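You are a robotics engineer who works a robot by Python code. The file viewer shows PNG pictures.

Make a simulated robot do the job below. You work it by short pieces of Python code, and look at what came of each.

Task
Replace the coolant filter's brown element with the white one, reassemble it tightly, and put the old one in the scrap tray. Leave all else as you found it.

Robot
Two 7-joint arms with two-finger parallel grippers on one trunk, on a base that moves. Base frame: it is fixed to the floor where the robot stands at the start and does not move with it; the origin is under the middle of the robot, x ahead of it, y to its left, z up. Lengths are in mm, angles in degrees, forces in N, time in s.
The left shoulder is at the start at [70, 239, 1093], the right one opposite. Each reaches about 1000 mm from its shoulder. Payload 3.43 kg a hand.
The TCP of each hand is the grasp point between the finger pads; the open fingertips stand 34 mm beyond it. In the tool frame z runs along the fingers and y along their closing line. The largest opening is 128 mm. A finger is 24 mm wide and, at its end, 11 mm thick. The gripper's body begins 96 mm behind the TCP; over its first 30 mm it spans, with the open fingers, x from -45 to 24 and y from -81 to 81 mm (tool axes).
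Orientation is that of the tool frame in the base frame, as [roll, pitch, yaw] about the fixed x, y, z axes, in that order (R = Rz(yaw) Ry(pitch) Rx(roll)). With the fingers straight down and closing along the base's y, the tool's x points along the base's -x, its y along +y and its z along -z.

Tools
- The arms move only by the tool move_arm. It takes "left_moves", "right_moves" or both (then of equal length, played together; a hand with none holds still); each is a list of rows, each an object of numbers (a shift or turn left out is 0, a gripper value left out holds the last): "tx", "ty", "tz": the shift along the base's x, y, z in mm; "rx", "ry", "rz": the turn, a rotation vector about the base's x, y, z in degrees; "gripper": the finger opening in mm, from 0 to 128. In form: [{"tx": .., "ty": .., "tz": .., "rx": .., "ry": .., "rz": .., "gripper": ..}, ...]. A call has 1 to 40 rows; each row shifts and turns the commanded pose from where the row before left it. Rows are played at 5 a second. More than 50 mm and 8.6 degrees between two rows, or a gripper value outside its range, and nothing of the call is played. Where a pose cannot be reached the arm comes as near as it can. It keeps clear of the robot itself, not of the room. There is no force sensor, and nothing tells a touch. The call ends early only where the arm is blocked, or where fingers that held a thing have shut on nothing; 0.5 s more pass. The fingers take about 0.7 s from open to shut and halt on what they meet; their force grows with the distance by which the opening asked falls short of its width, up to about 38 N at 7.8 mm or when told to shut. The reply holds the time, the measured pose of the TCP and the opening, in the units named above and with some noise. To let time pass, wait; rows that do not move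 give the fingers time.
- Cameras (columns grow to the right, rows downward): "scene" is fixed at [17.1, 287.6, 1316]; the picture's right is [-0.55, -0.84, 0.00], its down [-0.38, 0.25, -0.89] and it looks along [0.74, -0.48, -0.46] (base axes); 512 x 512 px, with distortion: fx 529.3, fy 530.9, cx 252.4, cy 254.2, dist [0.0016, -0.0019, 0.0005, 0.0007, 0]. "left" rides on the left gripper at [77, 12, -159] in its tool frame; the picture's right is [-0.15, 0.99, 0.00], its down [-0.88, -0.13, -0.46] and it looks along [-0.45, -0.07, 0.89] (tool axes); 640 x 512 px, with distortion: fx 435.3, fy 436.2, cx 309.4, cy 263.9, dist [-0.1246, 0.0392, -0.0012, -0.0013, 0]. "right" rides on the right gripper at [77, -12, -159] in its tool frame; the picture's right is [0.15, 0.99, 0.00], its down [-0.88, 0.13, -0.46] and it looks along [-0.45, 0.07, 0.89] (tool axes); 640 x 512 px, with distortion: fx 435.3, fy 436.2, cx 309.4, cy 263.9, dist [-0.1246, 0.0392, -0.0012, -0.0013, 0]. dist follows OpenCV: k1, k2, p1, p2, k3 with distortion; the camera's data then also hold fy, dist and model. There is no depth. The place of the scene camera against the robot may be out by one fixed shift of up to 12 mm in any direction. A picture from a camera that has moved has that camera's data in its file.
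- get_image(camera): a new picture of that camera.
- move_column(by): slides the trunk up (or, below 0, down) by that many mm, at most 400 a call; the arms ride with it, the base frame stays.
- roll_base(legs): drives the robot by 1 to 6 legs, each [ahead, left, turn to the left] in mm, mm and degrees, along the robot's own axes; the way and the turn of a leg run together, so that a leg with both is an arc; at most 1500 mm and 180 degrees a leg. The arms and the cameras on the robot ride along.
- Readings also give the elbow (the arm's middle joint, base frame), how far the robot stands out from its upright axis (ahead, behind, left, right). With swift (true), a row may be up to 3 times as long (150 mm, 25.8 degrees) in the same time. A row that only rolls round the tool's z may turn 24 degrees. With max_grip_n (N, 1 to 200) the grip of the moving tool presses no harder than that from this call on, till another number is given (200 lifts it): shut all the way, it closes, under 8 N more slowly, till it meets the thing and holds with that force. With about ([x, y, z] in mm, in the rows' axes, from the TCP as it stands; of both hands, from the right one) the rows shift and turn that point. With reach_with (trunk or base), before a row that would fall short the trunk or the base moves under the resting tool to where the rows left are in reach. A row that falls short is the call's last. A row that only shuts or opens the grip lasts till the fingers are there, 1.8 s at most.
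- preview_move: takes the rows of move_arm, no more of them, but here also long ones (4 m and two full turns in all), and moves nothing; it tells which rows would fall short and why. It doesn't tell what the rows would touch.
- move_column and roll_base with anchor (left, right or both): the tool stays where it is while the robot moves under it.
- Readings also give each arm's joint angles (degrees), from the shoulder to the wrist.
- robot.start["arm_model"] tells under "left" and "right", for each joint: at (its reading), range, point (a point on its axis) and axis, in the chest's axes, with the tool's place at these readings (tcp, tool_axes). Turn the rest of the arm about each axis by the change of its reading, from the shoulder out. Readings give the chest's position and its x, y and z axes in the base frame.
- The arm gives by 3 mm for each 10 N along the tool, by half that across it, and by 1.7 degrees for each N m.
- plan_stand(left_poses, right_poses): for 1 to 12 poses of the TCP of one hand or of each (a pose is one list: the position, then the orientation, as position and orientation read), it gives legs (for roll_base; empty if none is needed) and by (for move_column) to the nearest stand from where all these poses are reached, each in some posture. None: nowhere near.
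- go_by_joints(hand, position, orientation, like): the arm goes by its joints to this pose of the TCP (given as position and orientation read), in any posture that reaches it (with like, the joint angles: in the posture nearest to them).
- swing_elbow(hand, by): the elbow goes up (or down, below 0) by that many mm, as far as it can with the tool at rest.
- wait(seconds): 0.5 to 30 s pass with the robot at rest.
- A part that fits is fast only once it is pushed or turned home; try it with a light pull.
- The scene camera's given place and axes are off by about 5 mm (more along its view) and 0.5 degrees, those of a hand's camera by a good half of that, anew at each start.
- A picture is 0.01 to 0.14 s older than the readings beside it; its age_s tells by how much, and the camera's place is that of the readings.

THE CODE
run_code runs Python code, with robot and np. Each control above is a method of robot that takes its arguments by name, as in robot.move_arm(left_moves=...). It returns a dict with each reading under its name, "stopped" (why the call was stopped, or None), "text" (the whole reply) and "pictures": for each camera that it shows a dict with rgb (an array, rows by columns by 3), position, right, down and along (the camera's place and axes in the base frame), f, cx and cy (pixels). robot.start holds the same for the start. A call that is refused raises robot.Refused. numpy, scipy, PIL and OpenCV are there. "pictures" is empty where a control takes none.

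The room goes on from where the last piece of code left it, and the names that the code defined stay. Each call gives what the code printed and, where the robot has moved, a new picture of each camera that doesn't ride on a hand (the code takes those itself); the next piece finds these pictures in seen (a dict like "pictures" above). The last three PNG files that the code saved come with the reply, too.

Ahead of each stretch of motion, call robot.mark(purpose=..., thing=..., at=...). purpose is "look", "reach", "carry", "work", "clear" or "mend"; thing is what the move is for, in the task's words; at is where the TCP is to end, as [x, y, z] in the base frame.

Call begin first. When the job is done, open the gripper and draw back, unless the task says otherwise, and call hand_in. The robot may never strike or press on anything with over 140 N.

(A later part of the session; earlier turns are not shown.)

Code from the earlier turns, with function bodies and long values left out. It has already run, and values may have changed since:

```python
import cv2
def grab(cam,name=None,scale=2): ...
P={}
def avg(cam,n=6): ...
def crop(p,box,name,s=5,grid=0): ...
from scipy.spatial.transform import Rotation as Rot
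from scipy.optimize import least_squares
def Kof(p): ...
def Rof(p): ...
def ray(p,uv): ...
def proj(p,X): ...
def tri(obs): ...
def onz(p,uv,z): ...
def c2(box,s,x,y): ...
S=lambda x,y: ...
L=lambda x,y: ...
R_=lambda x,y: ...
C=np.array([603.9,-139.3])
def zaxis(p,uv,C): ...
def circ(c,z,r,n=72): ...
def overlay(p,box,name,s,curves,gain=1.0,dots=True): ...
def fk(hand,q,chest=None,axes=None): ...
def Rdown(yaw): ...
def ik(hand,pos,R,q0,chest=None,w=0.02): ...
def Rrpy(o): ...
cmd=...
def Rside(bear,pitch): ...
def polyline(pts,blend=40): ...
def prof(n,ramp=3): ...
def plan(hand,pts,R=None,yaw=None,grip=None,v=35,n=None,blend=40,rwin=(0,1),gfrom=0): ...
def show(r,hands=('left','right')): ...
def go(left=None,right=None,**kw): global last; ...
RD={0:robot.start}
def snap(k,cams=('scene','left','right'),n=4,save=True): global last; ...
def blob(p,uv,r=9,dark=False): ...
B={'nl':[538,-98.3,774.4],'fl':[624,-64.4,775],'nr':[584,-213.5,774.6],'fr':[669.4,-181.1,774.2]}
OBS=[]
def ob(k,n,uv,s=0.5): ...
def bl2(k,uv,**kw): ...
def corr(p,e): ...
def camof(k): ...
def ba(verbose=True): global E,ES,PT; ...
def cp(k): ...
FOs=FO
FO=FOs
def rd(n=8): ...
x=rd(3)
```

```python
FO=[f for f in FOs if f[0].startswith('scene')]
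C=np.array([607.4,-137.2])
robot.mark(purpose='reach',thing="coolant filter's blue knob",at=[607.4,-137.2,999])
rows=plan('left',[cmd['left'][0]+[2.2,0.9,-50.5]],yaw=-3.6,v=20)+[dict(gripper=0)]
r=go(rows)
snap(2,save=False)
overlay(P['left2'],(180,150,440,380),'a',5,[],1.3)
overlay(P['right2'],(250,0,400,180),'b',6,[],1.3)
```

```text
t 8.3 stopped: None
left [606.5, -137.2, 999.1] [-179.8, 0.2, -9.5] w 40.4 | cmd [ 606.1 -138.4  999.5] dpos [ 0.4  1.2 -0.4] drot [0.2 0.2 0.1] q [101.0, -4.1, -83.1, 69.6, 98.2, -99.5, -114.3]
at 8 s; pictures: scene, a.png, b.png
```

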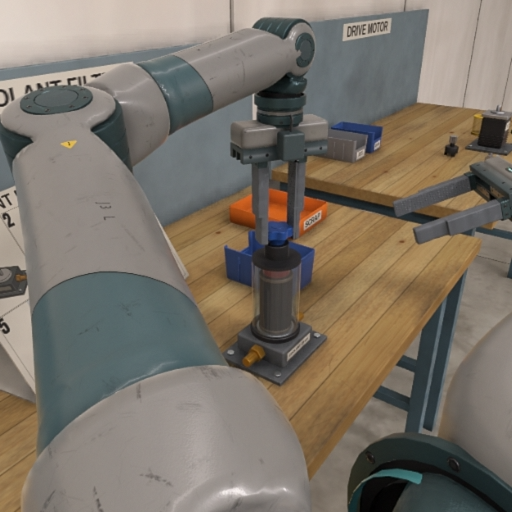

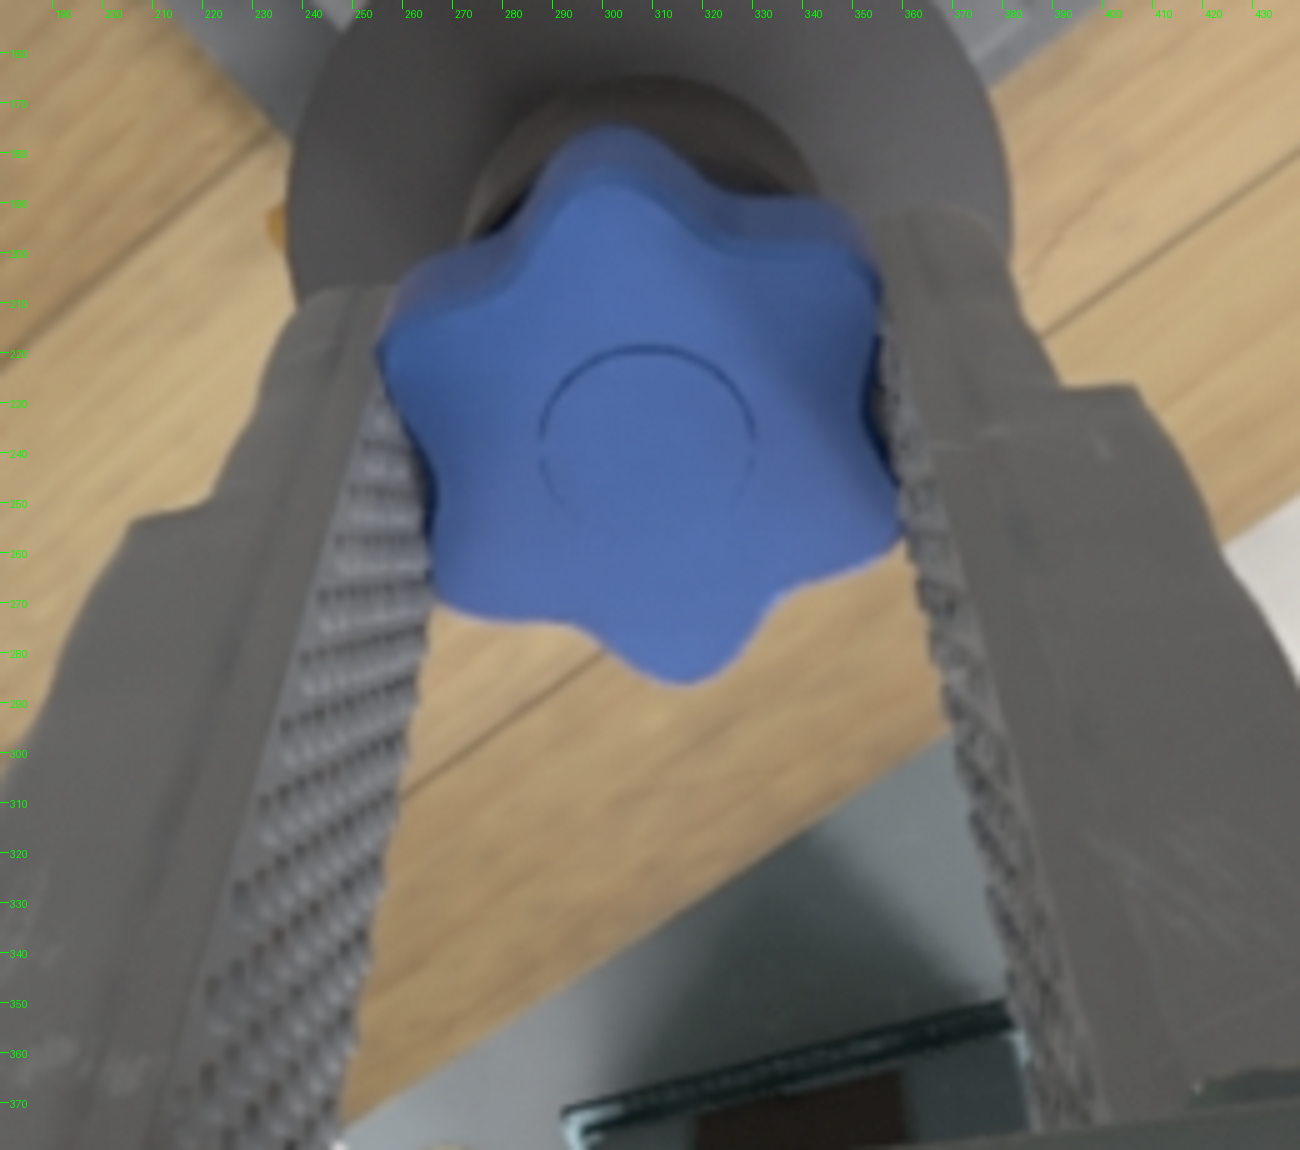

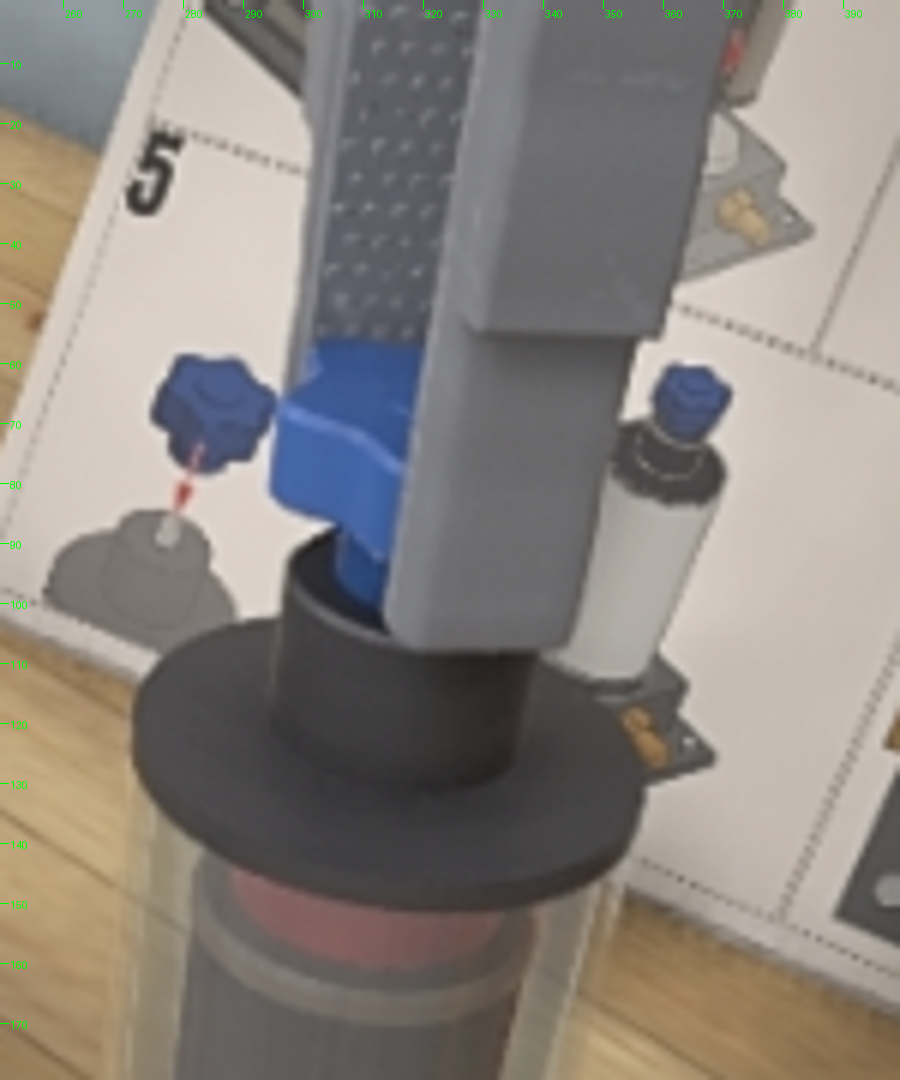

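```python
def turn(total,dz=0,vmax=23.5,ramp=3,grip=None):
    n=1
    while np.diff(np.r_[0,prof(n,ramp)]).max()*abs(total)>vmax: n+=1
    d=np.diff(np.r_[0,prof(n,ramp)])
    rows=[dict(rz=float(total*x),tz=float(dz*x)) for x in d]
    if grip is not None: rows[0]['gripper']=grip
    return rows
rows=turn(270,2.0,vmax=20,ramp=4)
print(robot.preview_move(left_moves=rows)['text'])
robot.mark(purpose='work',thing="unscrew the coolant filter's blue knob",at=[607.4,-137.2,1001])
r=go(rows)
def look(k):
    snap(k,save=False)
    overlay(P['left%d'%k],(180,120,440,350),'a',4,[],1.3)
    overlay(P['right%d'%k],(250,0,400,180),'b',6,[],1.3)
look(3)
```

```text
every row is in reach
t 12.2 stopped: None
left [608.6, -134.8, 999.9] [-179.8, 0.2, -99.5] w 40.3 | cmd [ 606.1 -138.4 1001.5] dpos [ 2.5  3.6 -1.6] drot [ 0.2 -0.2  0.1] q [114.4, -4.8, -105.0, 69.9, 118.4, -83.5, 150.4]
at 12 s; pictures: scene, a.png, b.png
```

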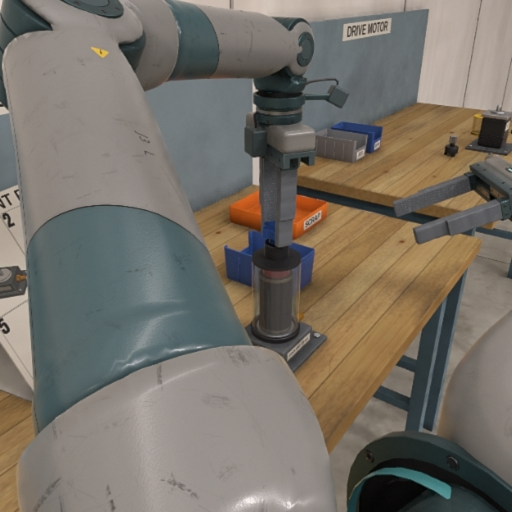

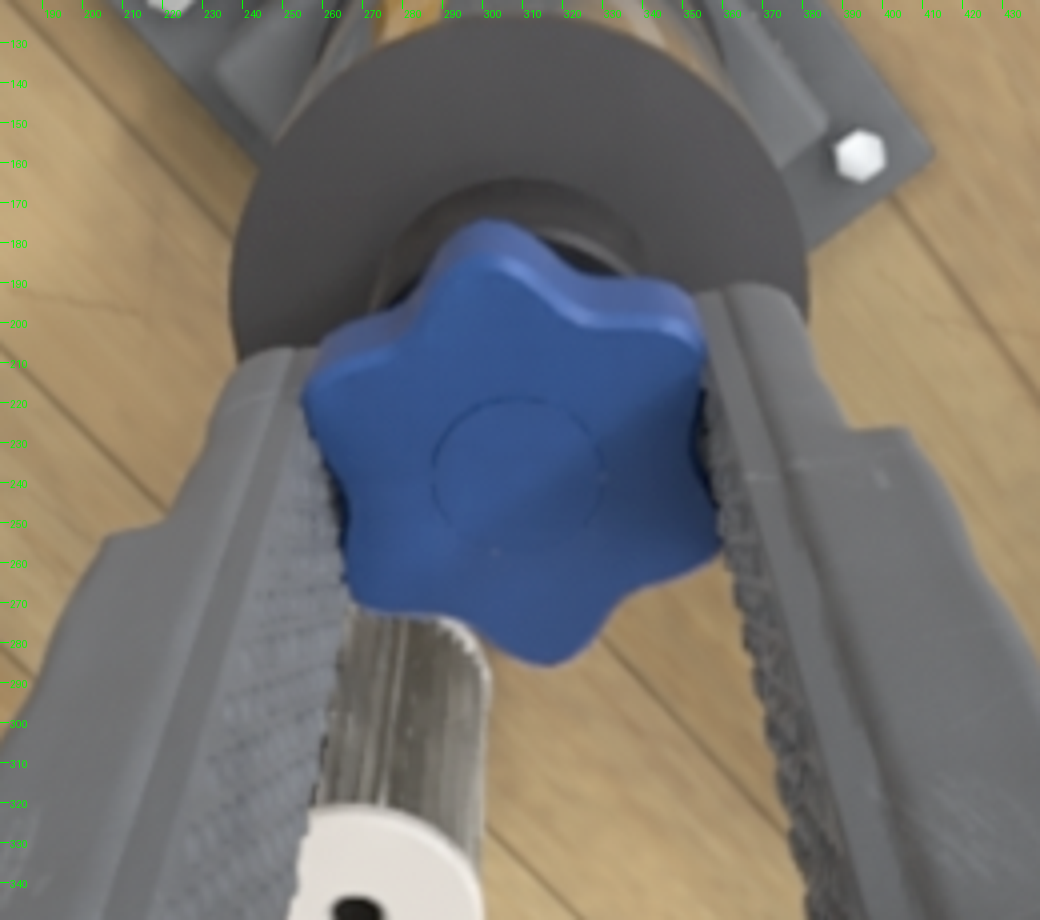

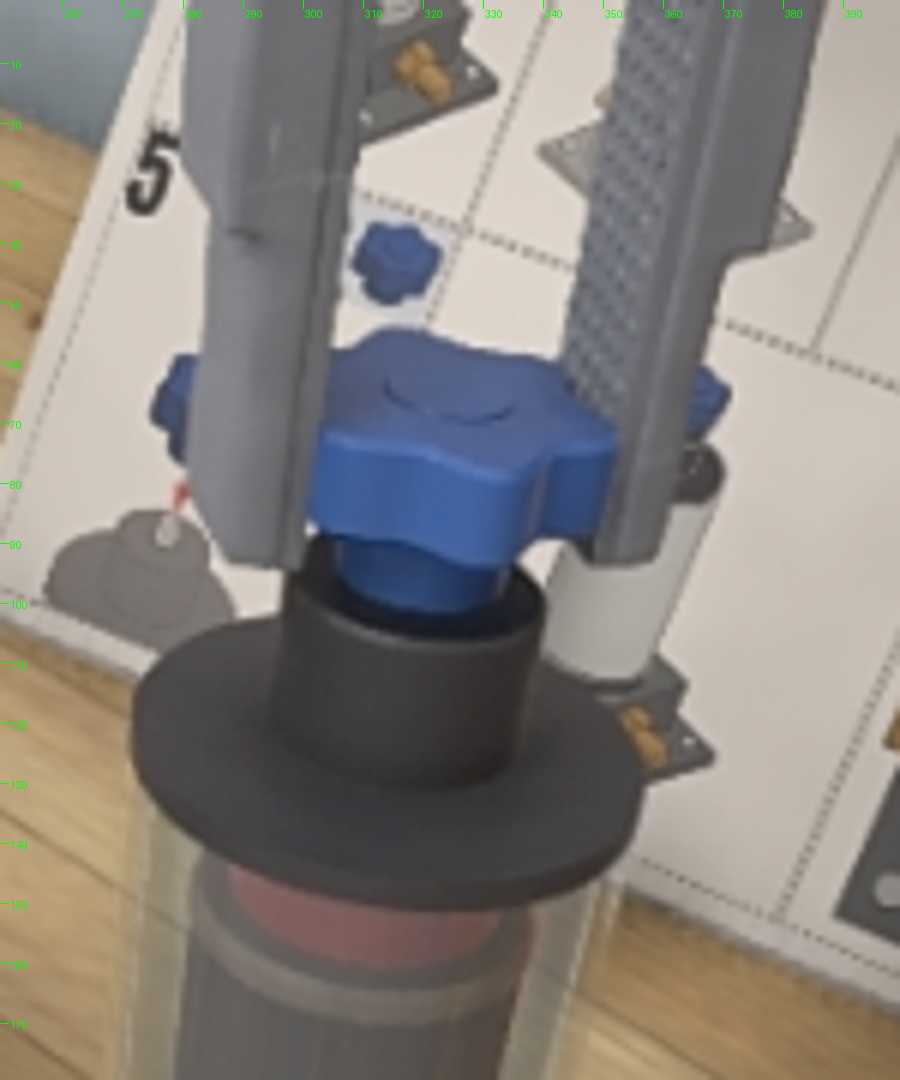

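```python
robot.mark(purpose='work',thing="unscrew the coolant filter's blue knob",at=[607.4,-137.2,1002])
rows=[dict(gripper=60)]+turn(-300,-1.0,ramp=2)+[dict(tx=0),dict(gripper=0)]
print(robot.preview_move(left_moves=rows+turn(300,2.5,ramp=2))['text'])
r=go(rows)
snap(4,save=False,n=2)
if not r['stopped'] and 39<r['left_gripper_width']<42:
    r=go(turn(300,2.5,ramp=2))
look(5)
```

```text
every row is in reach
t 16.9 stopped: None
left [606.6, -136.8, 998.8] [-179.7, -0.1, -39.4] w 40.6 | cmd [ 606.1 -138.4 1000.5] dpos [ 0.5  1.6 -1.7] drot [ 0.2 -0.3  0.2] q [100.9, -3.9, -82.8, 70.2, 97.8, -99.5, -144.0]
t 20.3 stopped: None
left [608.2, -135.6, 1000.7] [-179.8, -0.2, -99.3] w 40.6 | cmd [ 606.1 -138.4 1003. ] dpos [ 2.1  2.8 -2.3] drot [-0.2 -0.2  0.3] q [114.3, -4.6, -104.5, 70.2, 118.1, -83.6, 150.9]
at 20 s; pictures: scene, a.png, b.png
```

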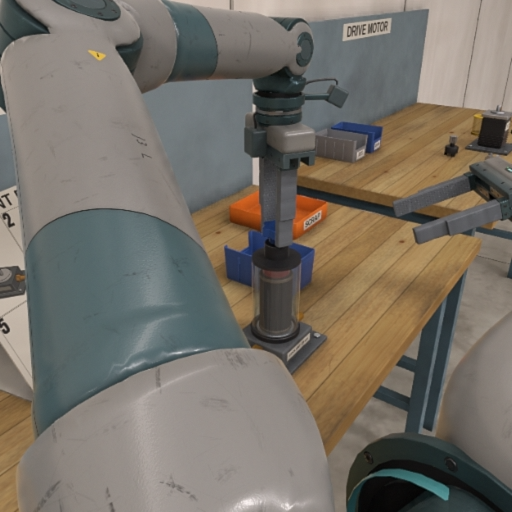

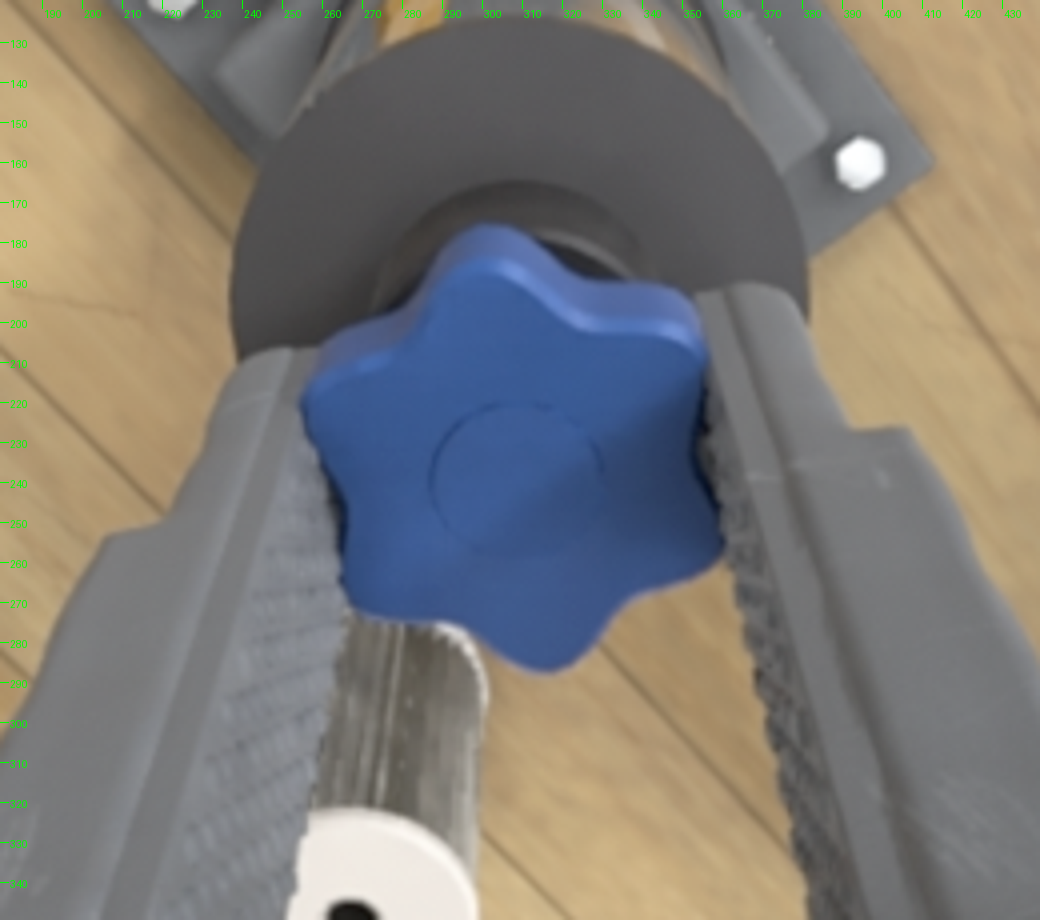

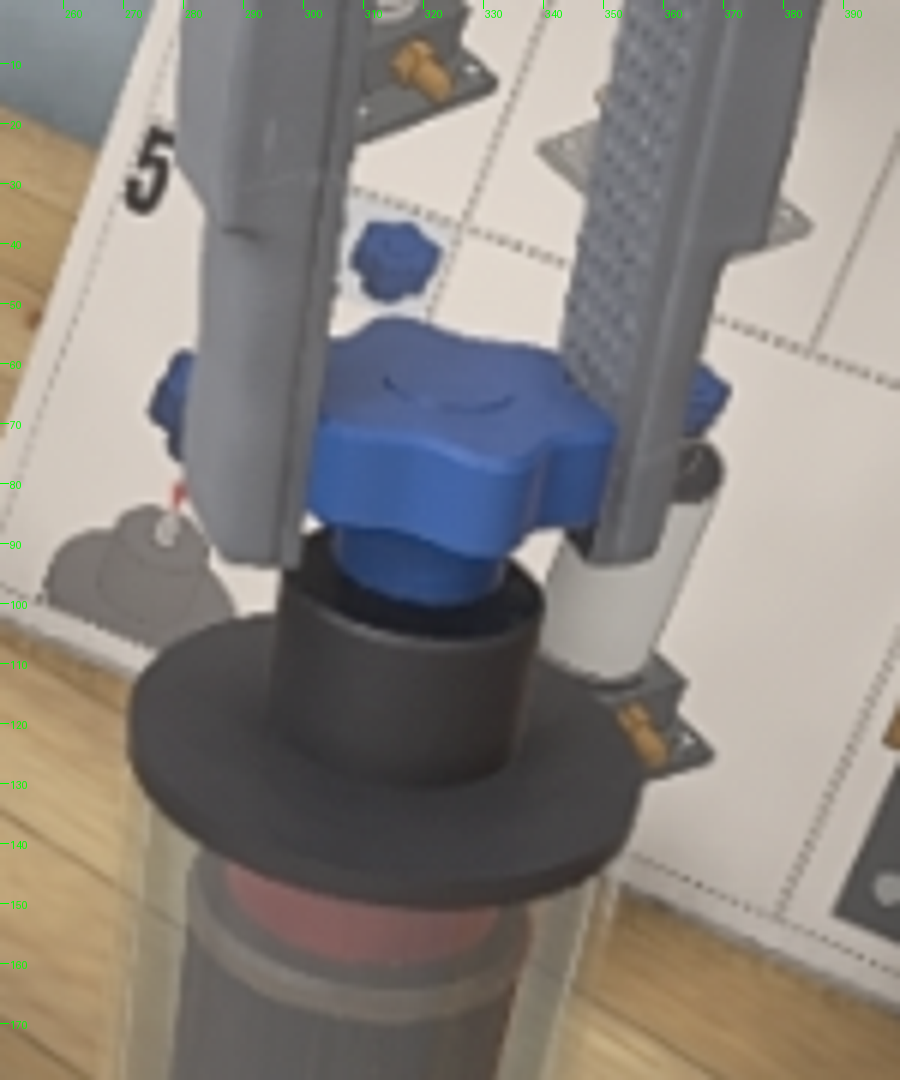

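```python
def shift(k0,k1,box):
    a=cv2.cvtColor(P[k0]['rgb'],cv2.COLOR_RGB2BGR).astype(np.float32);b=cv2.cvtColor(P[k1]['rgb'],cv2.COLOR_RGB2BGR).astype(np.float32)
    m=14;s=6
    t=cv2.resize(a[box[1]:box[3],box[0]:box[2]],None,fx=s,fy=s,interpolation=cv2.INTER_CUBIC)
    w=cv2.resize(b[box[1]-m:box[3]+m,box[0]-m:box[2]+m],None,fx=s,fy=s,interpolation=cv2.INTER_CUBIC)
    res=cv2.matchTemplate(w,t,cv2.TM_CCOEFF_NORMED);_,mx,_,loc=cv2.minMaxLoc(res)
    return (np.array(loc)/s-m).round(2),round(mx,3)
KB=(308,52,340,96);BB=(400,90,490,180)
print(shift('right3','right5',KB),shift('right3','right5',BB))
r=go([dict(tz=3)])
look(6)
print(shift('right5','right6',KB),shift('right5','right6',BB))
```

```text
(array([-0.67, -1.67]), 0.985) (array([-0.17, -0.33]), 0.997)
t 20.7 stopped: None
left [608.2, -135.6, 1000.7] [-179.8, -0.2, -99.2] w 40.6 | cmd [ 606.1 -138.4 1006. ] dpos [ 2.1  2.8 -5.3] drot [-0.2 -0.2  0.4] q [114.4, -4.5, -104.4, 70.4, 118.1, -83.6, 151.0]
(array([-0.17,  0.  ]), 0.998) (array([-0.17,  0.  ]), 0.999)
at 21 s; pictures: scene, a.png, b.png
```

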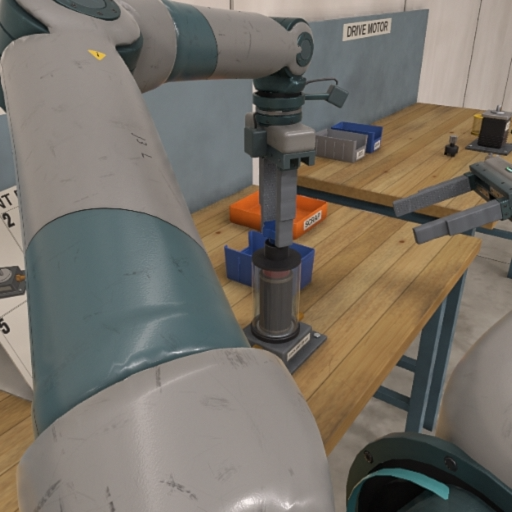

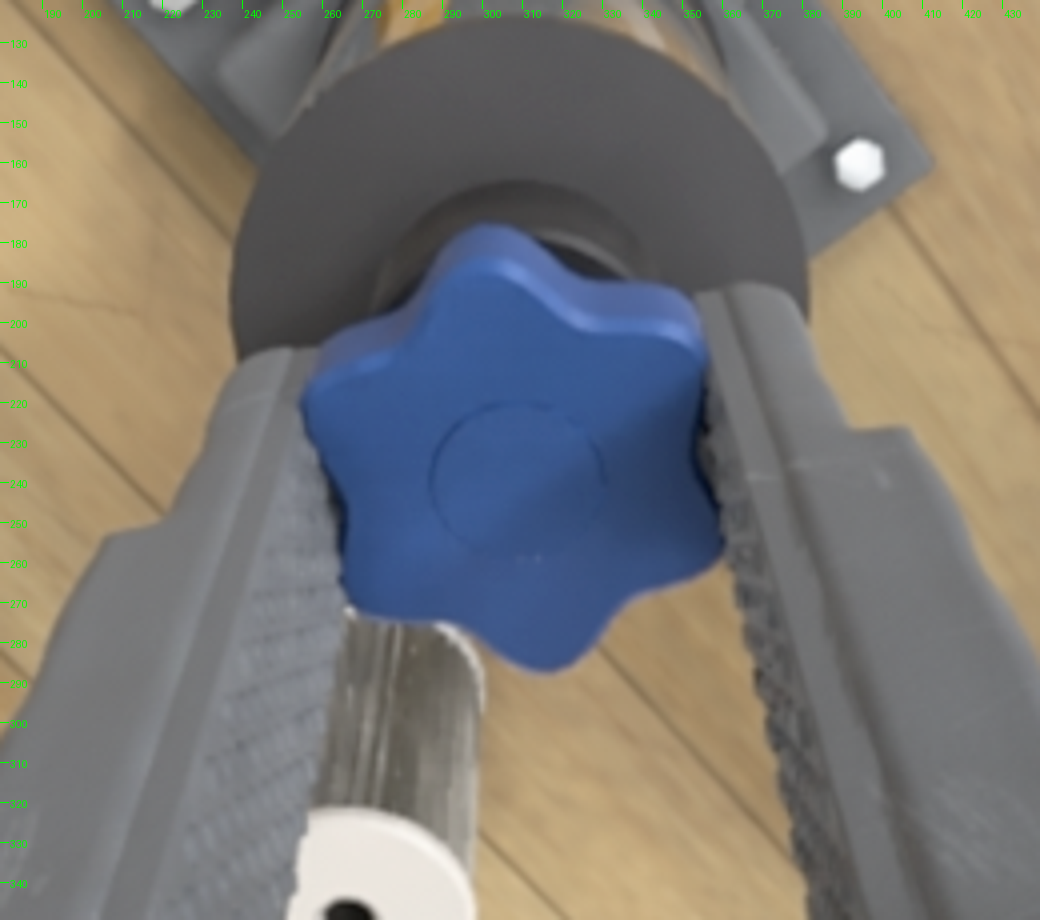

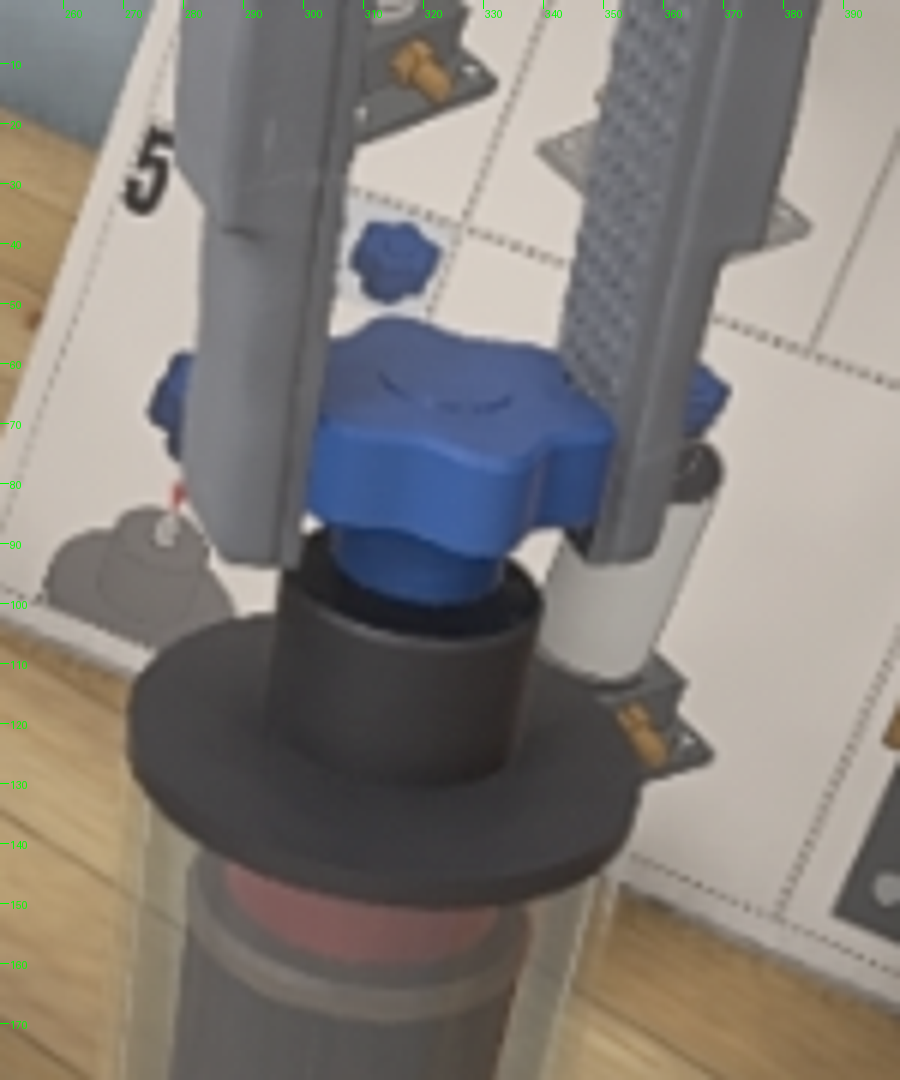

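```python
def stroke_off(zgrip):
    robot.mark(purpose='work',thing="unscrew the coolant filter's blue knob",at=[607.4,-137.2,round(zgrip+1)])
    rows=[dict(tz=float(zgrip-cmd['left'][0][2])),dict(gripper=60)]+turn(-300,0,ramp=2)+[dict(tx=0),dict(gripper=0)]
    r=go(rows)
    assert not r['stopped'] and 39<r['left_gripper_width']<42
    rows=turn(300,1.5,ramp=2);rows[-1]['tz']+=1.5;rows[-2]['tz']+=1.5
    return go(rows)
r=stroke_off(1002)
look(7)
print(shift('right6','right7',KB),shift('right6','right7',BB))
```

```text
t 25.7 stopped: None
left [607.7, -137.5, 1002.4] [-179.9, 0.2, -39.3] w 40.5 | cmd [ 606.1 -138.4 1002. ] dpos [1.6 0.9 0.4] drot [0.2 0.1 0.3] q [100.6, -4.2, -82.0, 69.4, 97.3, -100.4, -144.3]
t 29.1 stopped: None
left [607.8, -137.5, 1002.0] [-179.9, 0.2, -99.6] w 40.5 | cmd [ 606.1 -138.4 1006.5] dpos [ 1.7  0.9 -4.5] drot [ 0.2 -0.1 -0. ] q [114.1, -4.7, -104.0, 69.9, 117.7, -84.3, 150.7]
(array([-0.17, -0.83]), 0.983) (array([0.  , 0.17]), 0.999)
at 29 s; pictures: scene, a.png, b.png
```

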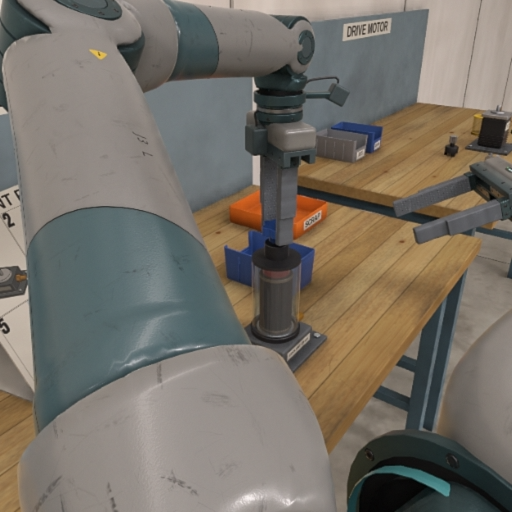

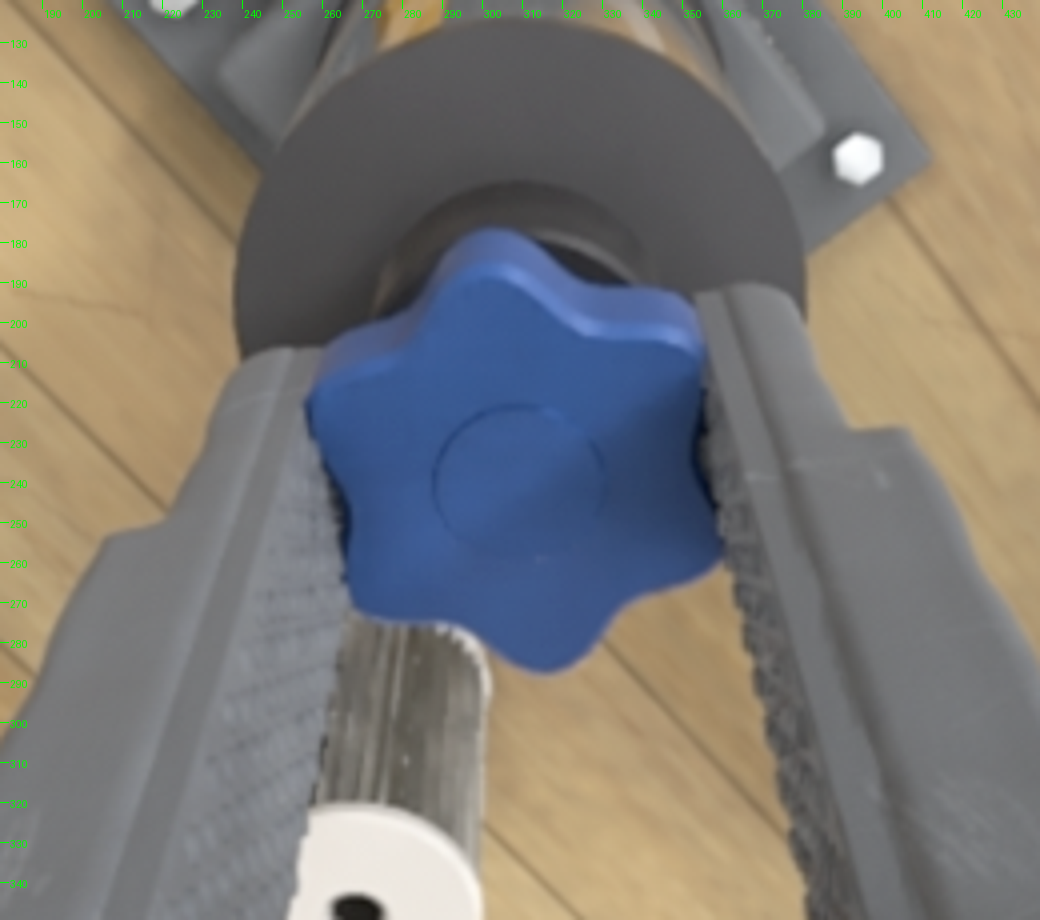

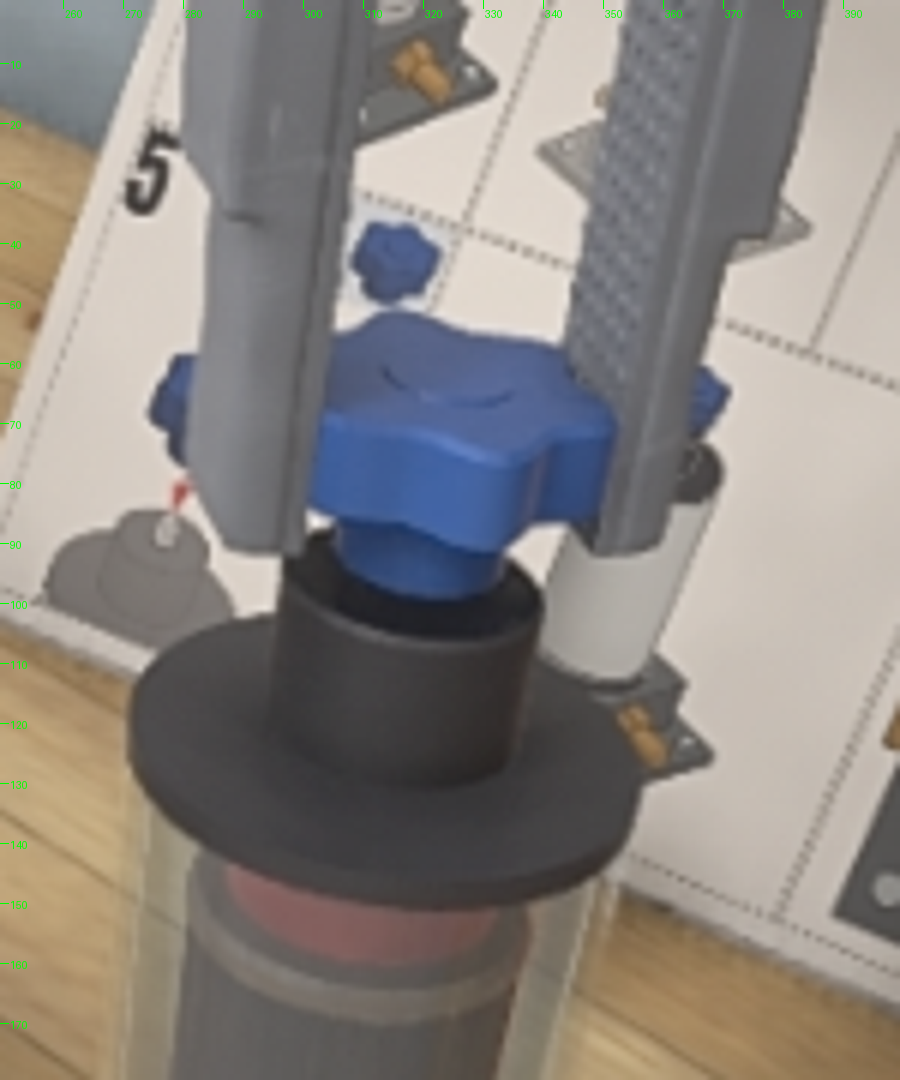

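```python
r=stroke_off(1002.5)
look(8)
print(shift('right7','right8',KB),shift('right7','right8',BB))
```

```text
t 33.7 stopped: None
left [605.9, -135.6, 1000.8] [-179.9, 0.1, -39.2] w 40.4 | cmd [ 606.1 -138.4 1002.5] dpos [-0.2  2.8 -1.7] drot [0.1 0.  0.4] q [100.3, -3.9, -81.5, 70.1, 97.0, -100.6, -143.9]
t 37.1 stopped: None
left [608.9, -133.9, 1002.8] [-179.9, 0.4, -99.4] w 40.4 | cmd [ 606.1 -138.4 1007. ] dpos [ 2.8  4.5 -4.2] drot [ 0.4 -0.2  0.2] q [113.6, -4.6, -103.3, 69.7, 117.1, -84.9, 150.9]
(array([ 0.17, -1.  ]), 0.977) (array([0.17, 0.  ]), 0.999)
at 37 s; pictures: scene, a.png, b.png
```

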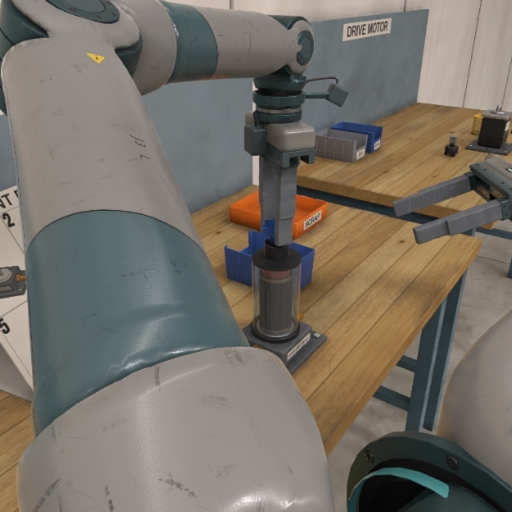

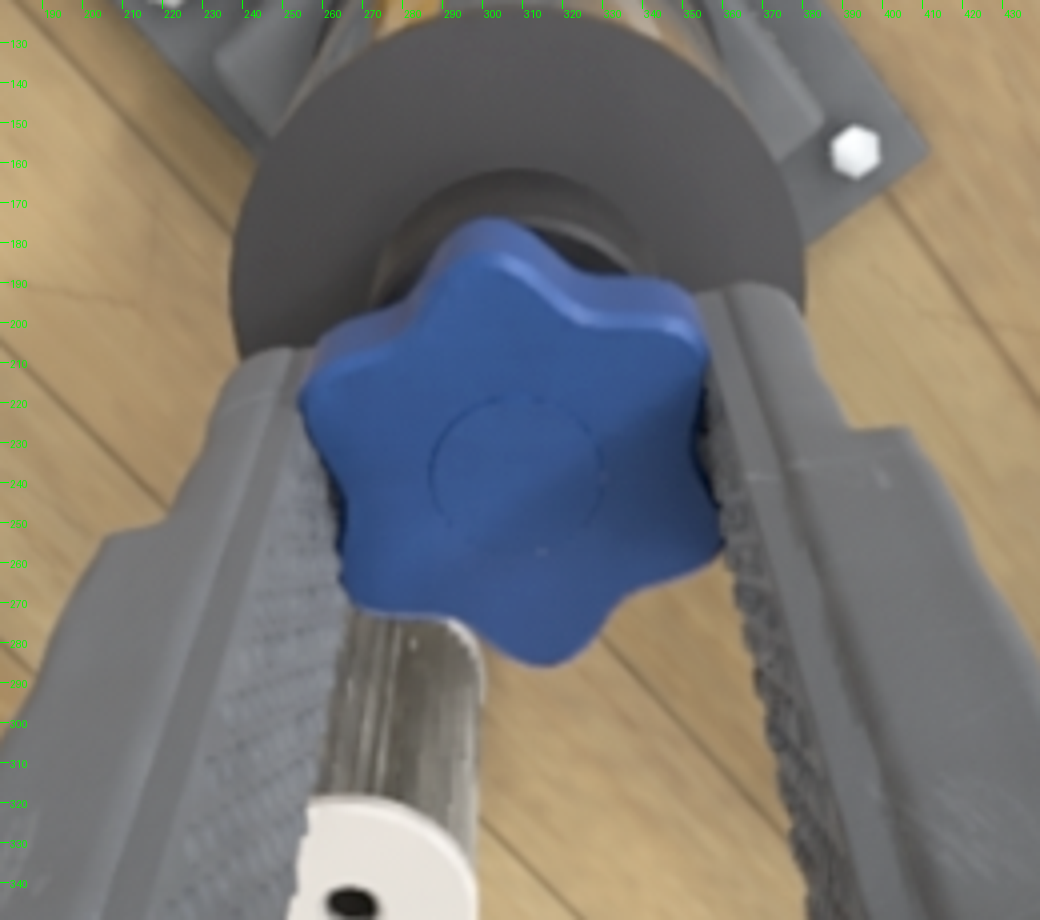

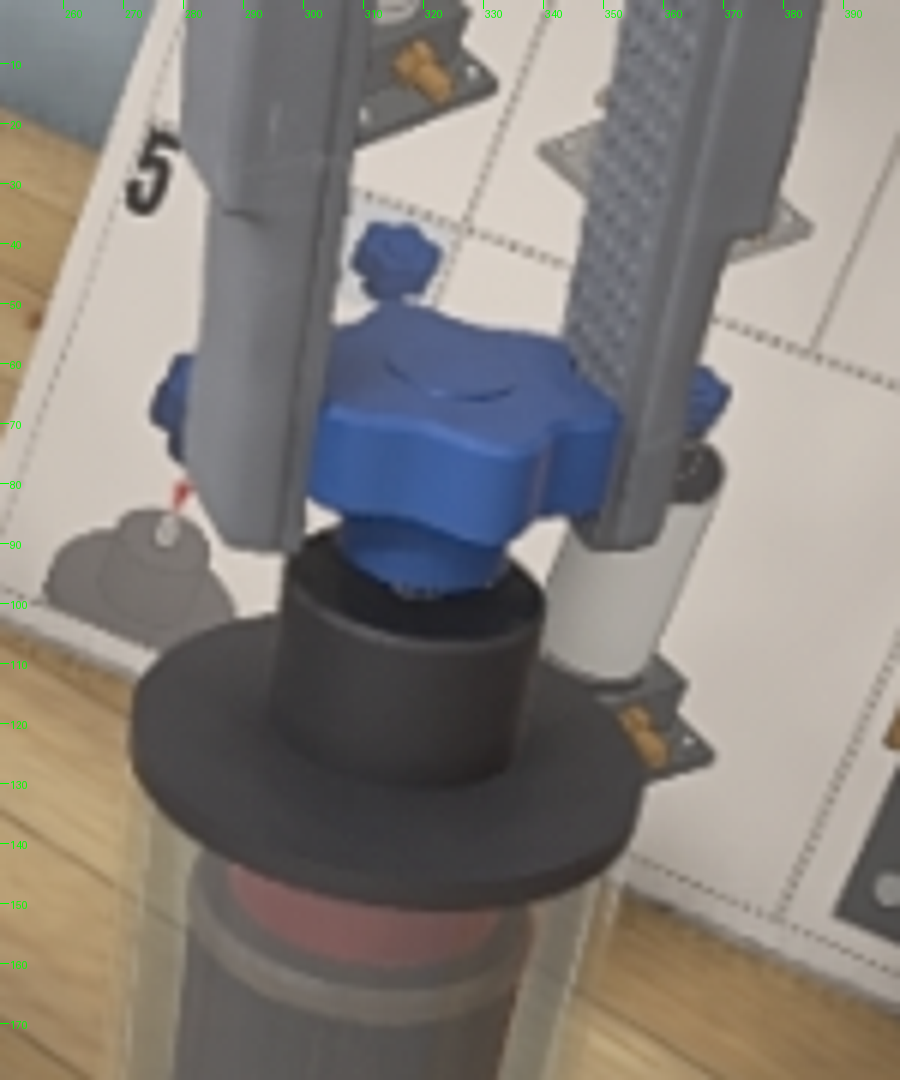

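```python
r=stroke_off(1004)
look(9)
print(shift('right8','right9',KB),shift('right8','right9',BB))
```

```text
t 42.0 stopped: None
left [607.0, -136.8, 1003.2] [-179.9, 0.1, -39.4] w 40.4 | cmd [ 606.1 -138.4 1004. ] dpos [ 0.9  1.6 -0.8] drot [0.1 0.  0.2] q [100.9, -4.0, -82.3, 69.8, 97.6, -100.1, -144.3]
t 45.4 stopped: None
left [606.9, -136.8, 1008.0] [-179.7, 0.0, -99.2] w 40.4 | cmd [ 606.1 -138.4 1008.5] dpos [ 0.8  1.6 -0.5] drot [-0.  -0.3  0.4] q [113.8, -4.4, -102.7, 70.0, 116.8, -85.1, 151.4]
(array([-0.5, -5. ]), 0.928) (array([-0.17, -0.33]), 0.997)
at 45 s; pictures: scene, a.png, b.png
```

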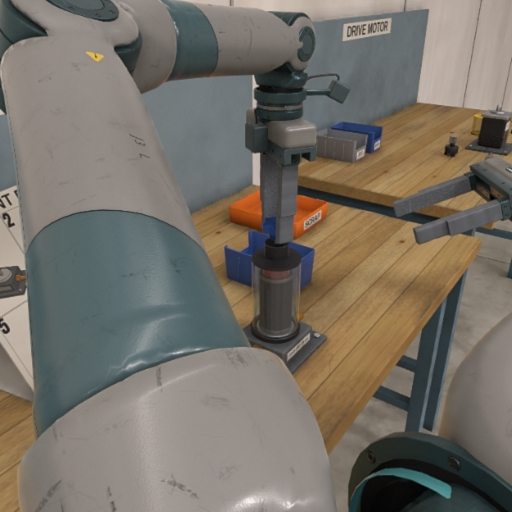

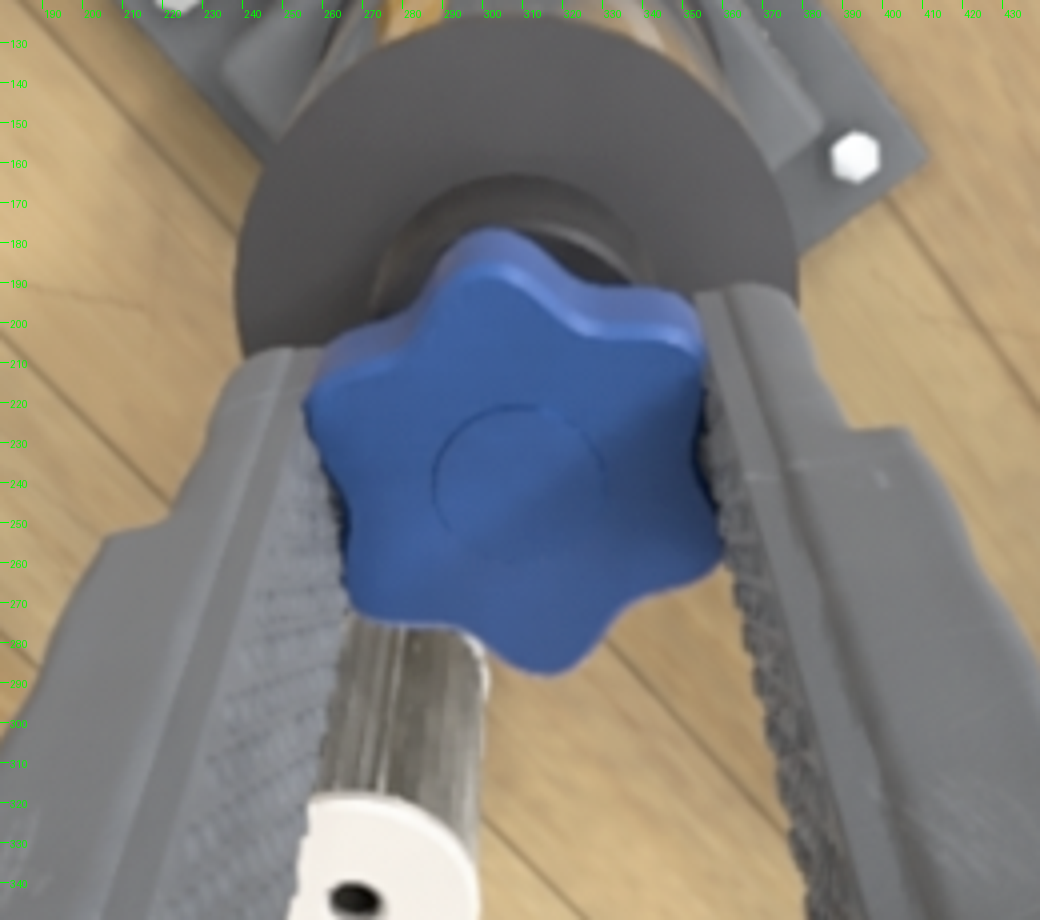

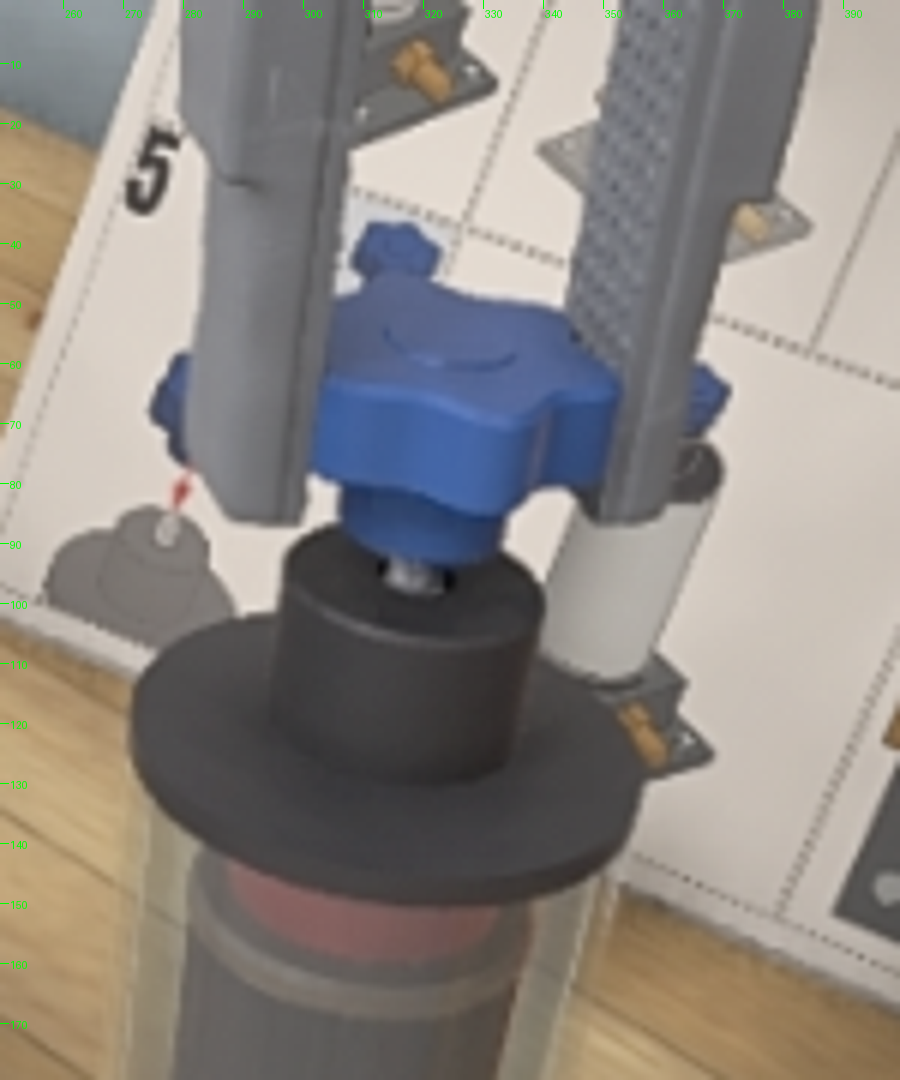

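```python
CC=cmd['left'][0][:2].copy()   # commanded xy of the rod axis
KP=np.array([482.,-28.])
robot.mark(purpose='carry',thing="blue knob, set aside on the bench",at=[482,-28,801])
rows=[dict(tz=6),dict(tz=12)]
sv=cmd['left'][0].copy();cmd['left'][0]=sv+[0,0,18]
rows+=plan('left',[np.r_[CC,1055],[495,-40,1040],np.r_[KP,900],np.r_[KP,806]],blend=[25,70,40],v=40)+[dict(tz=-3.5),dict(tz=-1.5)]
cmd['left'][0]=sv
t=robot.preview_move(left_moves=rows)['text'];print(len(rows),t)
if t.startswith('every'):
    r=go(rows); snap(10)
```

```text
16 every row is in reach
t 49.0 stopped: None
left [483.0, -25.8, 800.0] [179.9, 0.2, -99.4] w 40.4 | cmd [482. -28. 801.] dpos [ 1.   2.2 -1. ] drot [0.2 0.1 0.2] q [118.5, -0.3, -133.1, 111.7, 108.9, -42.7, 172.8]
at 49 s; pictures: scene, scene.png, left.png, right.png
```

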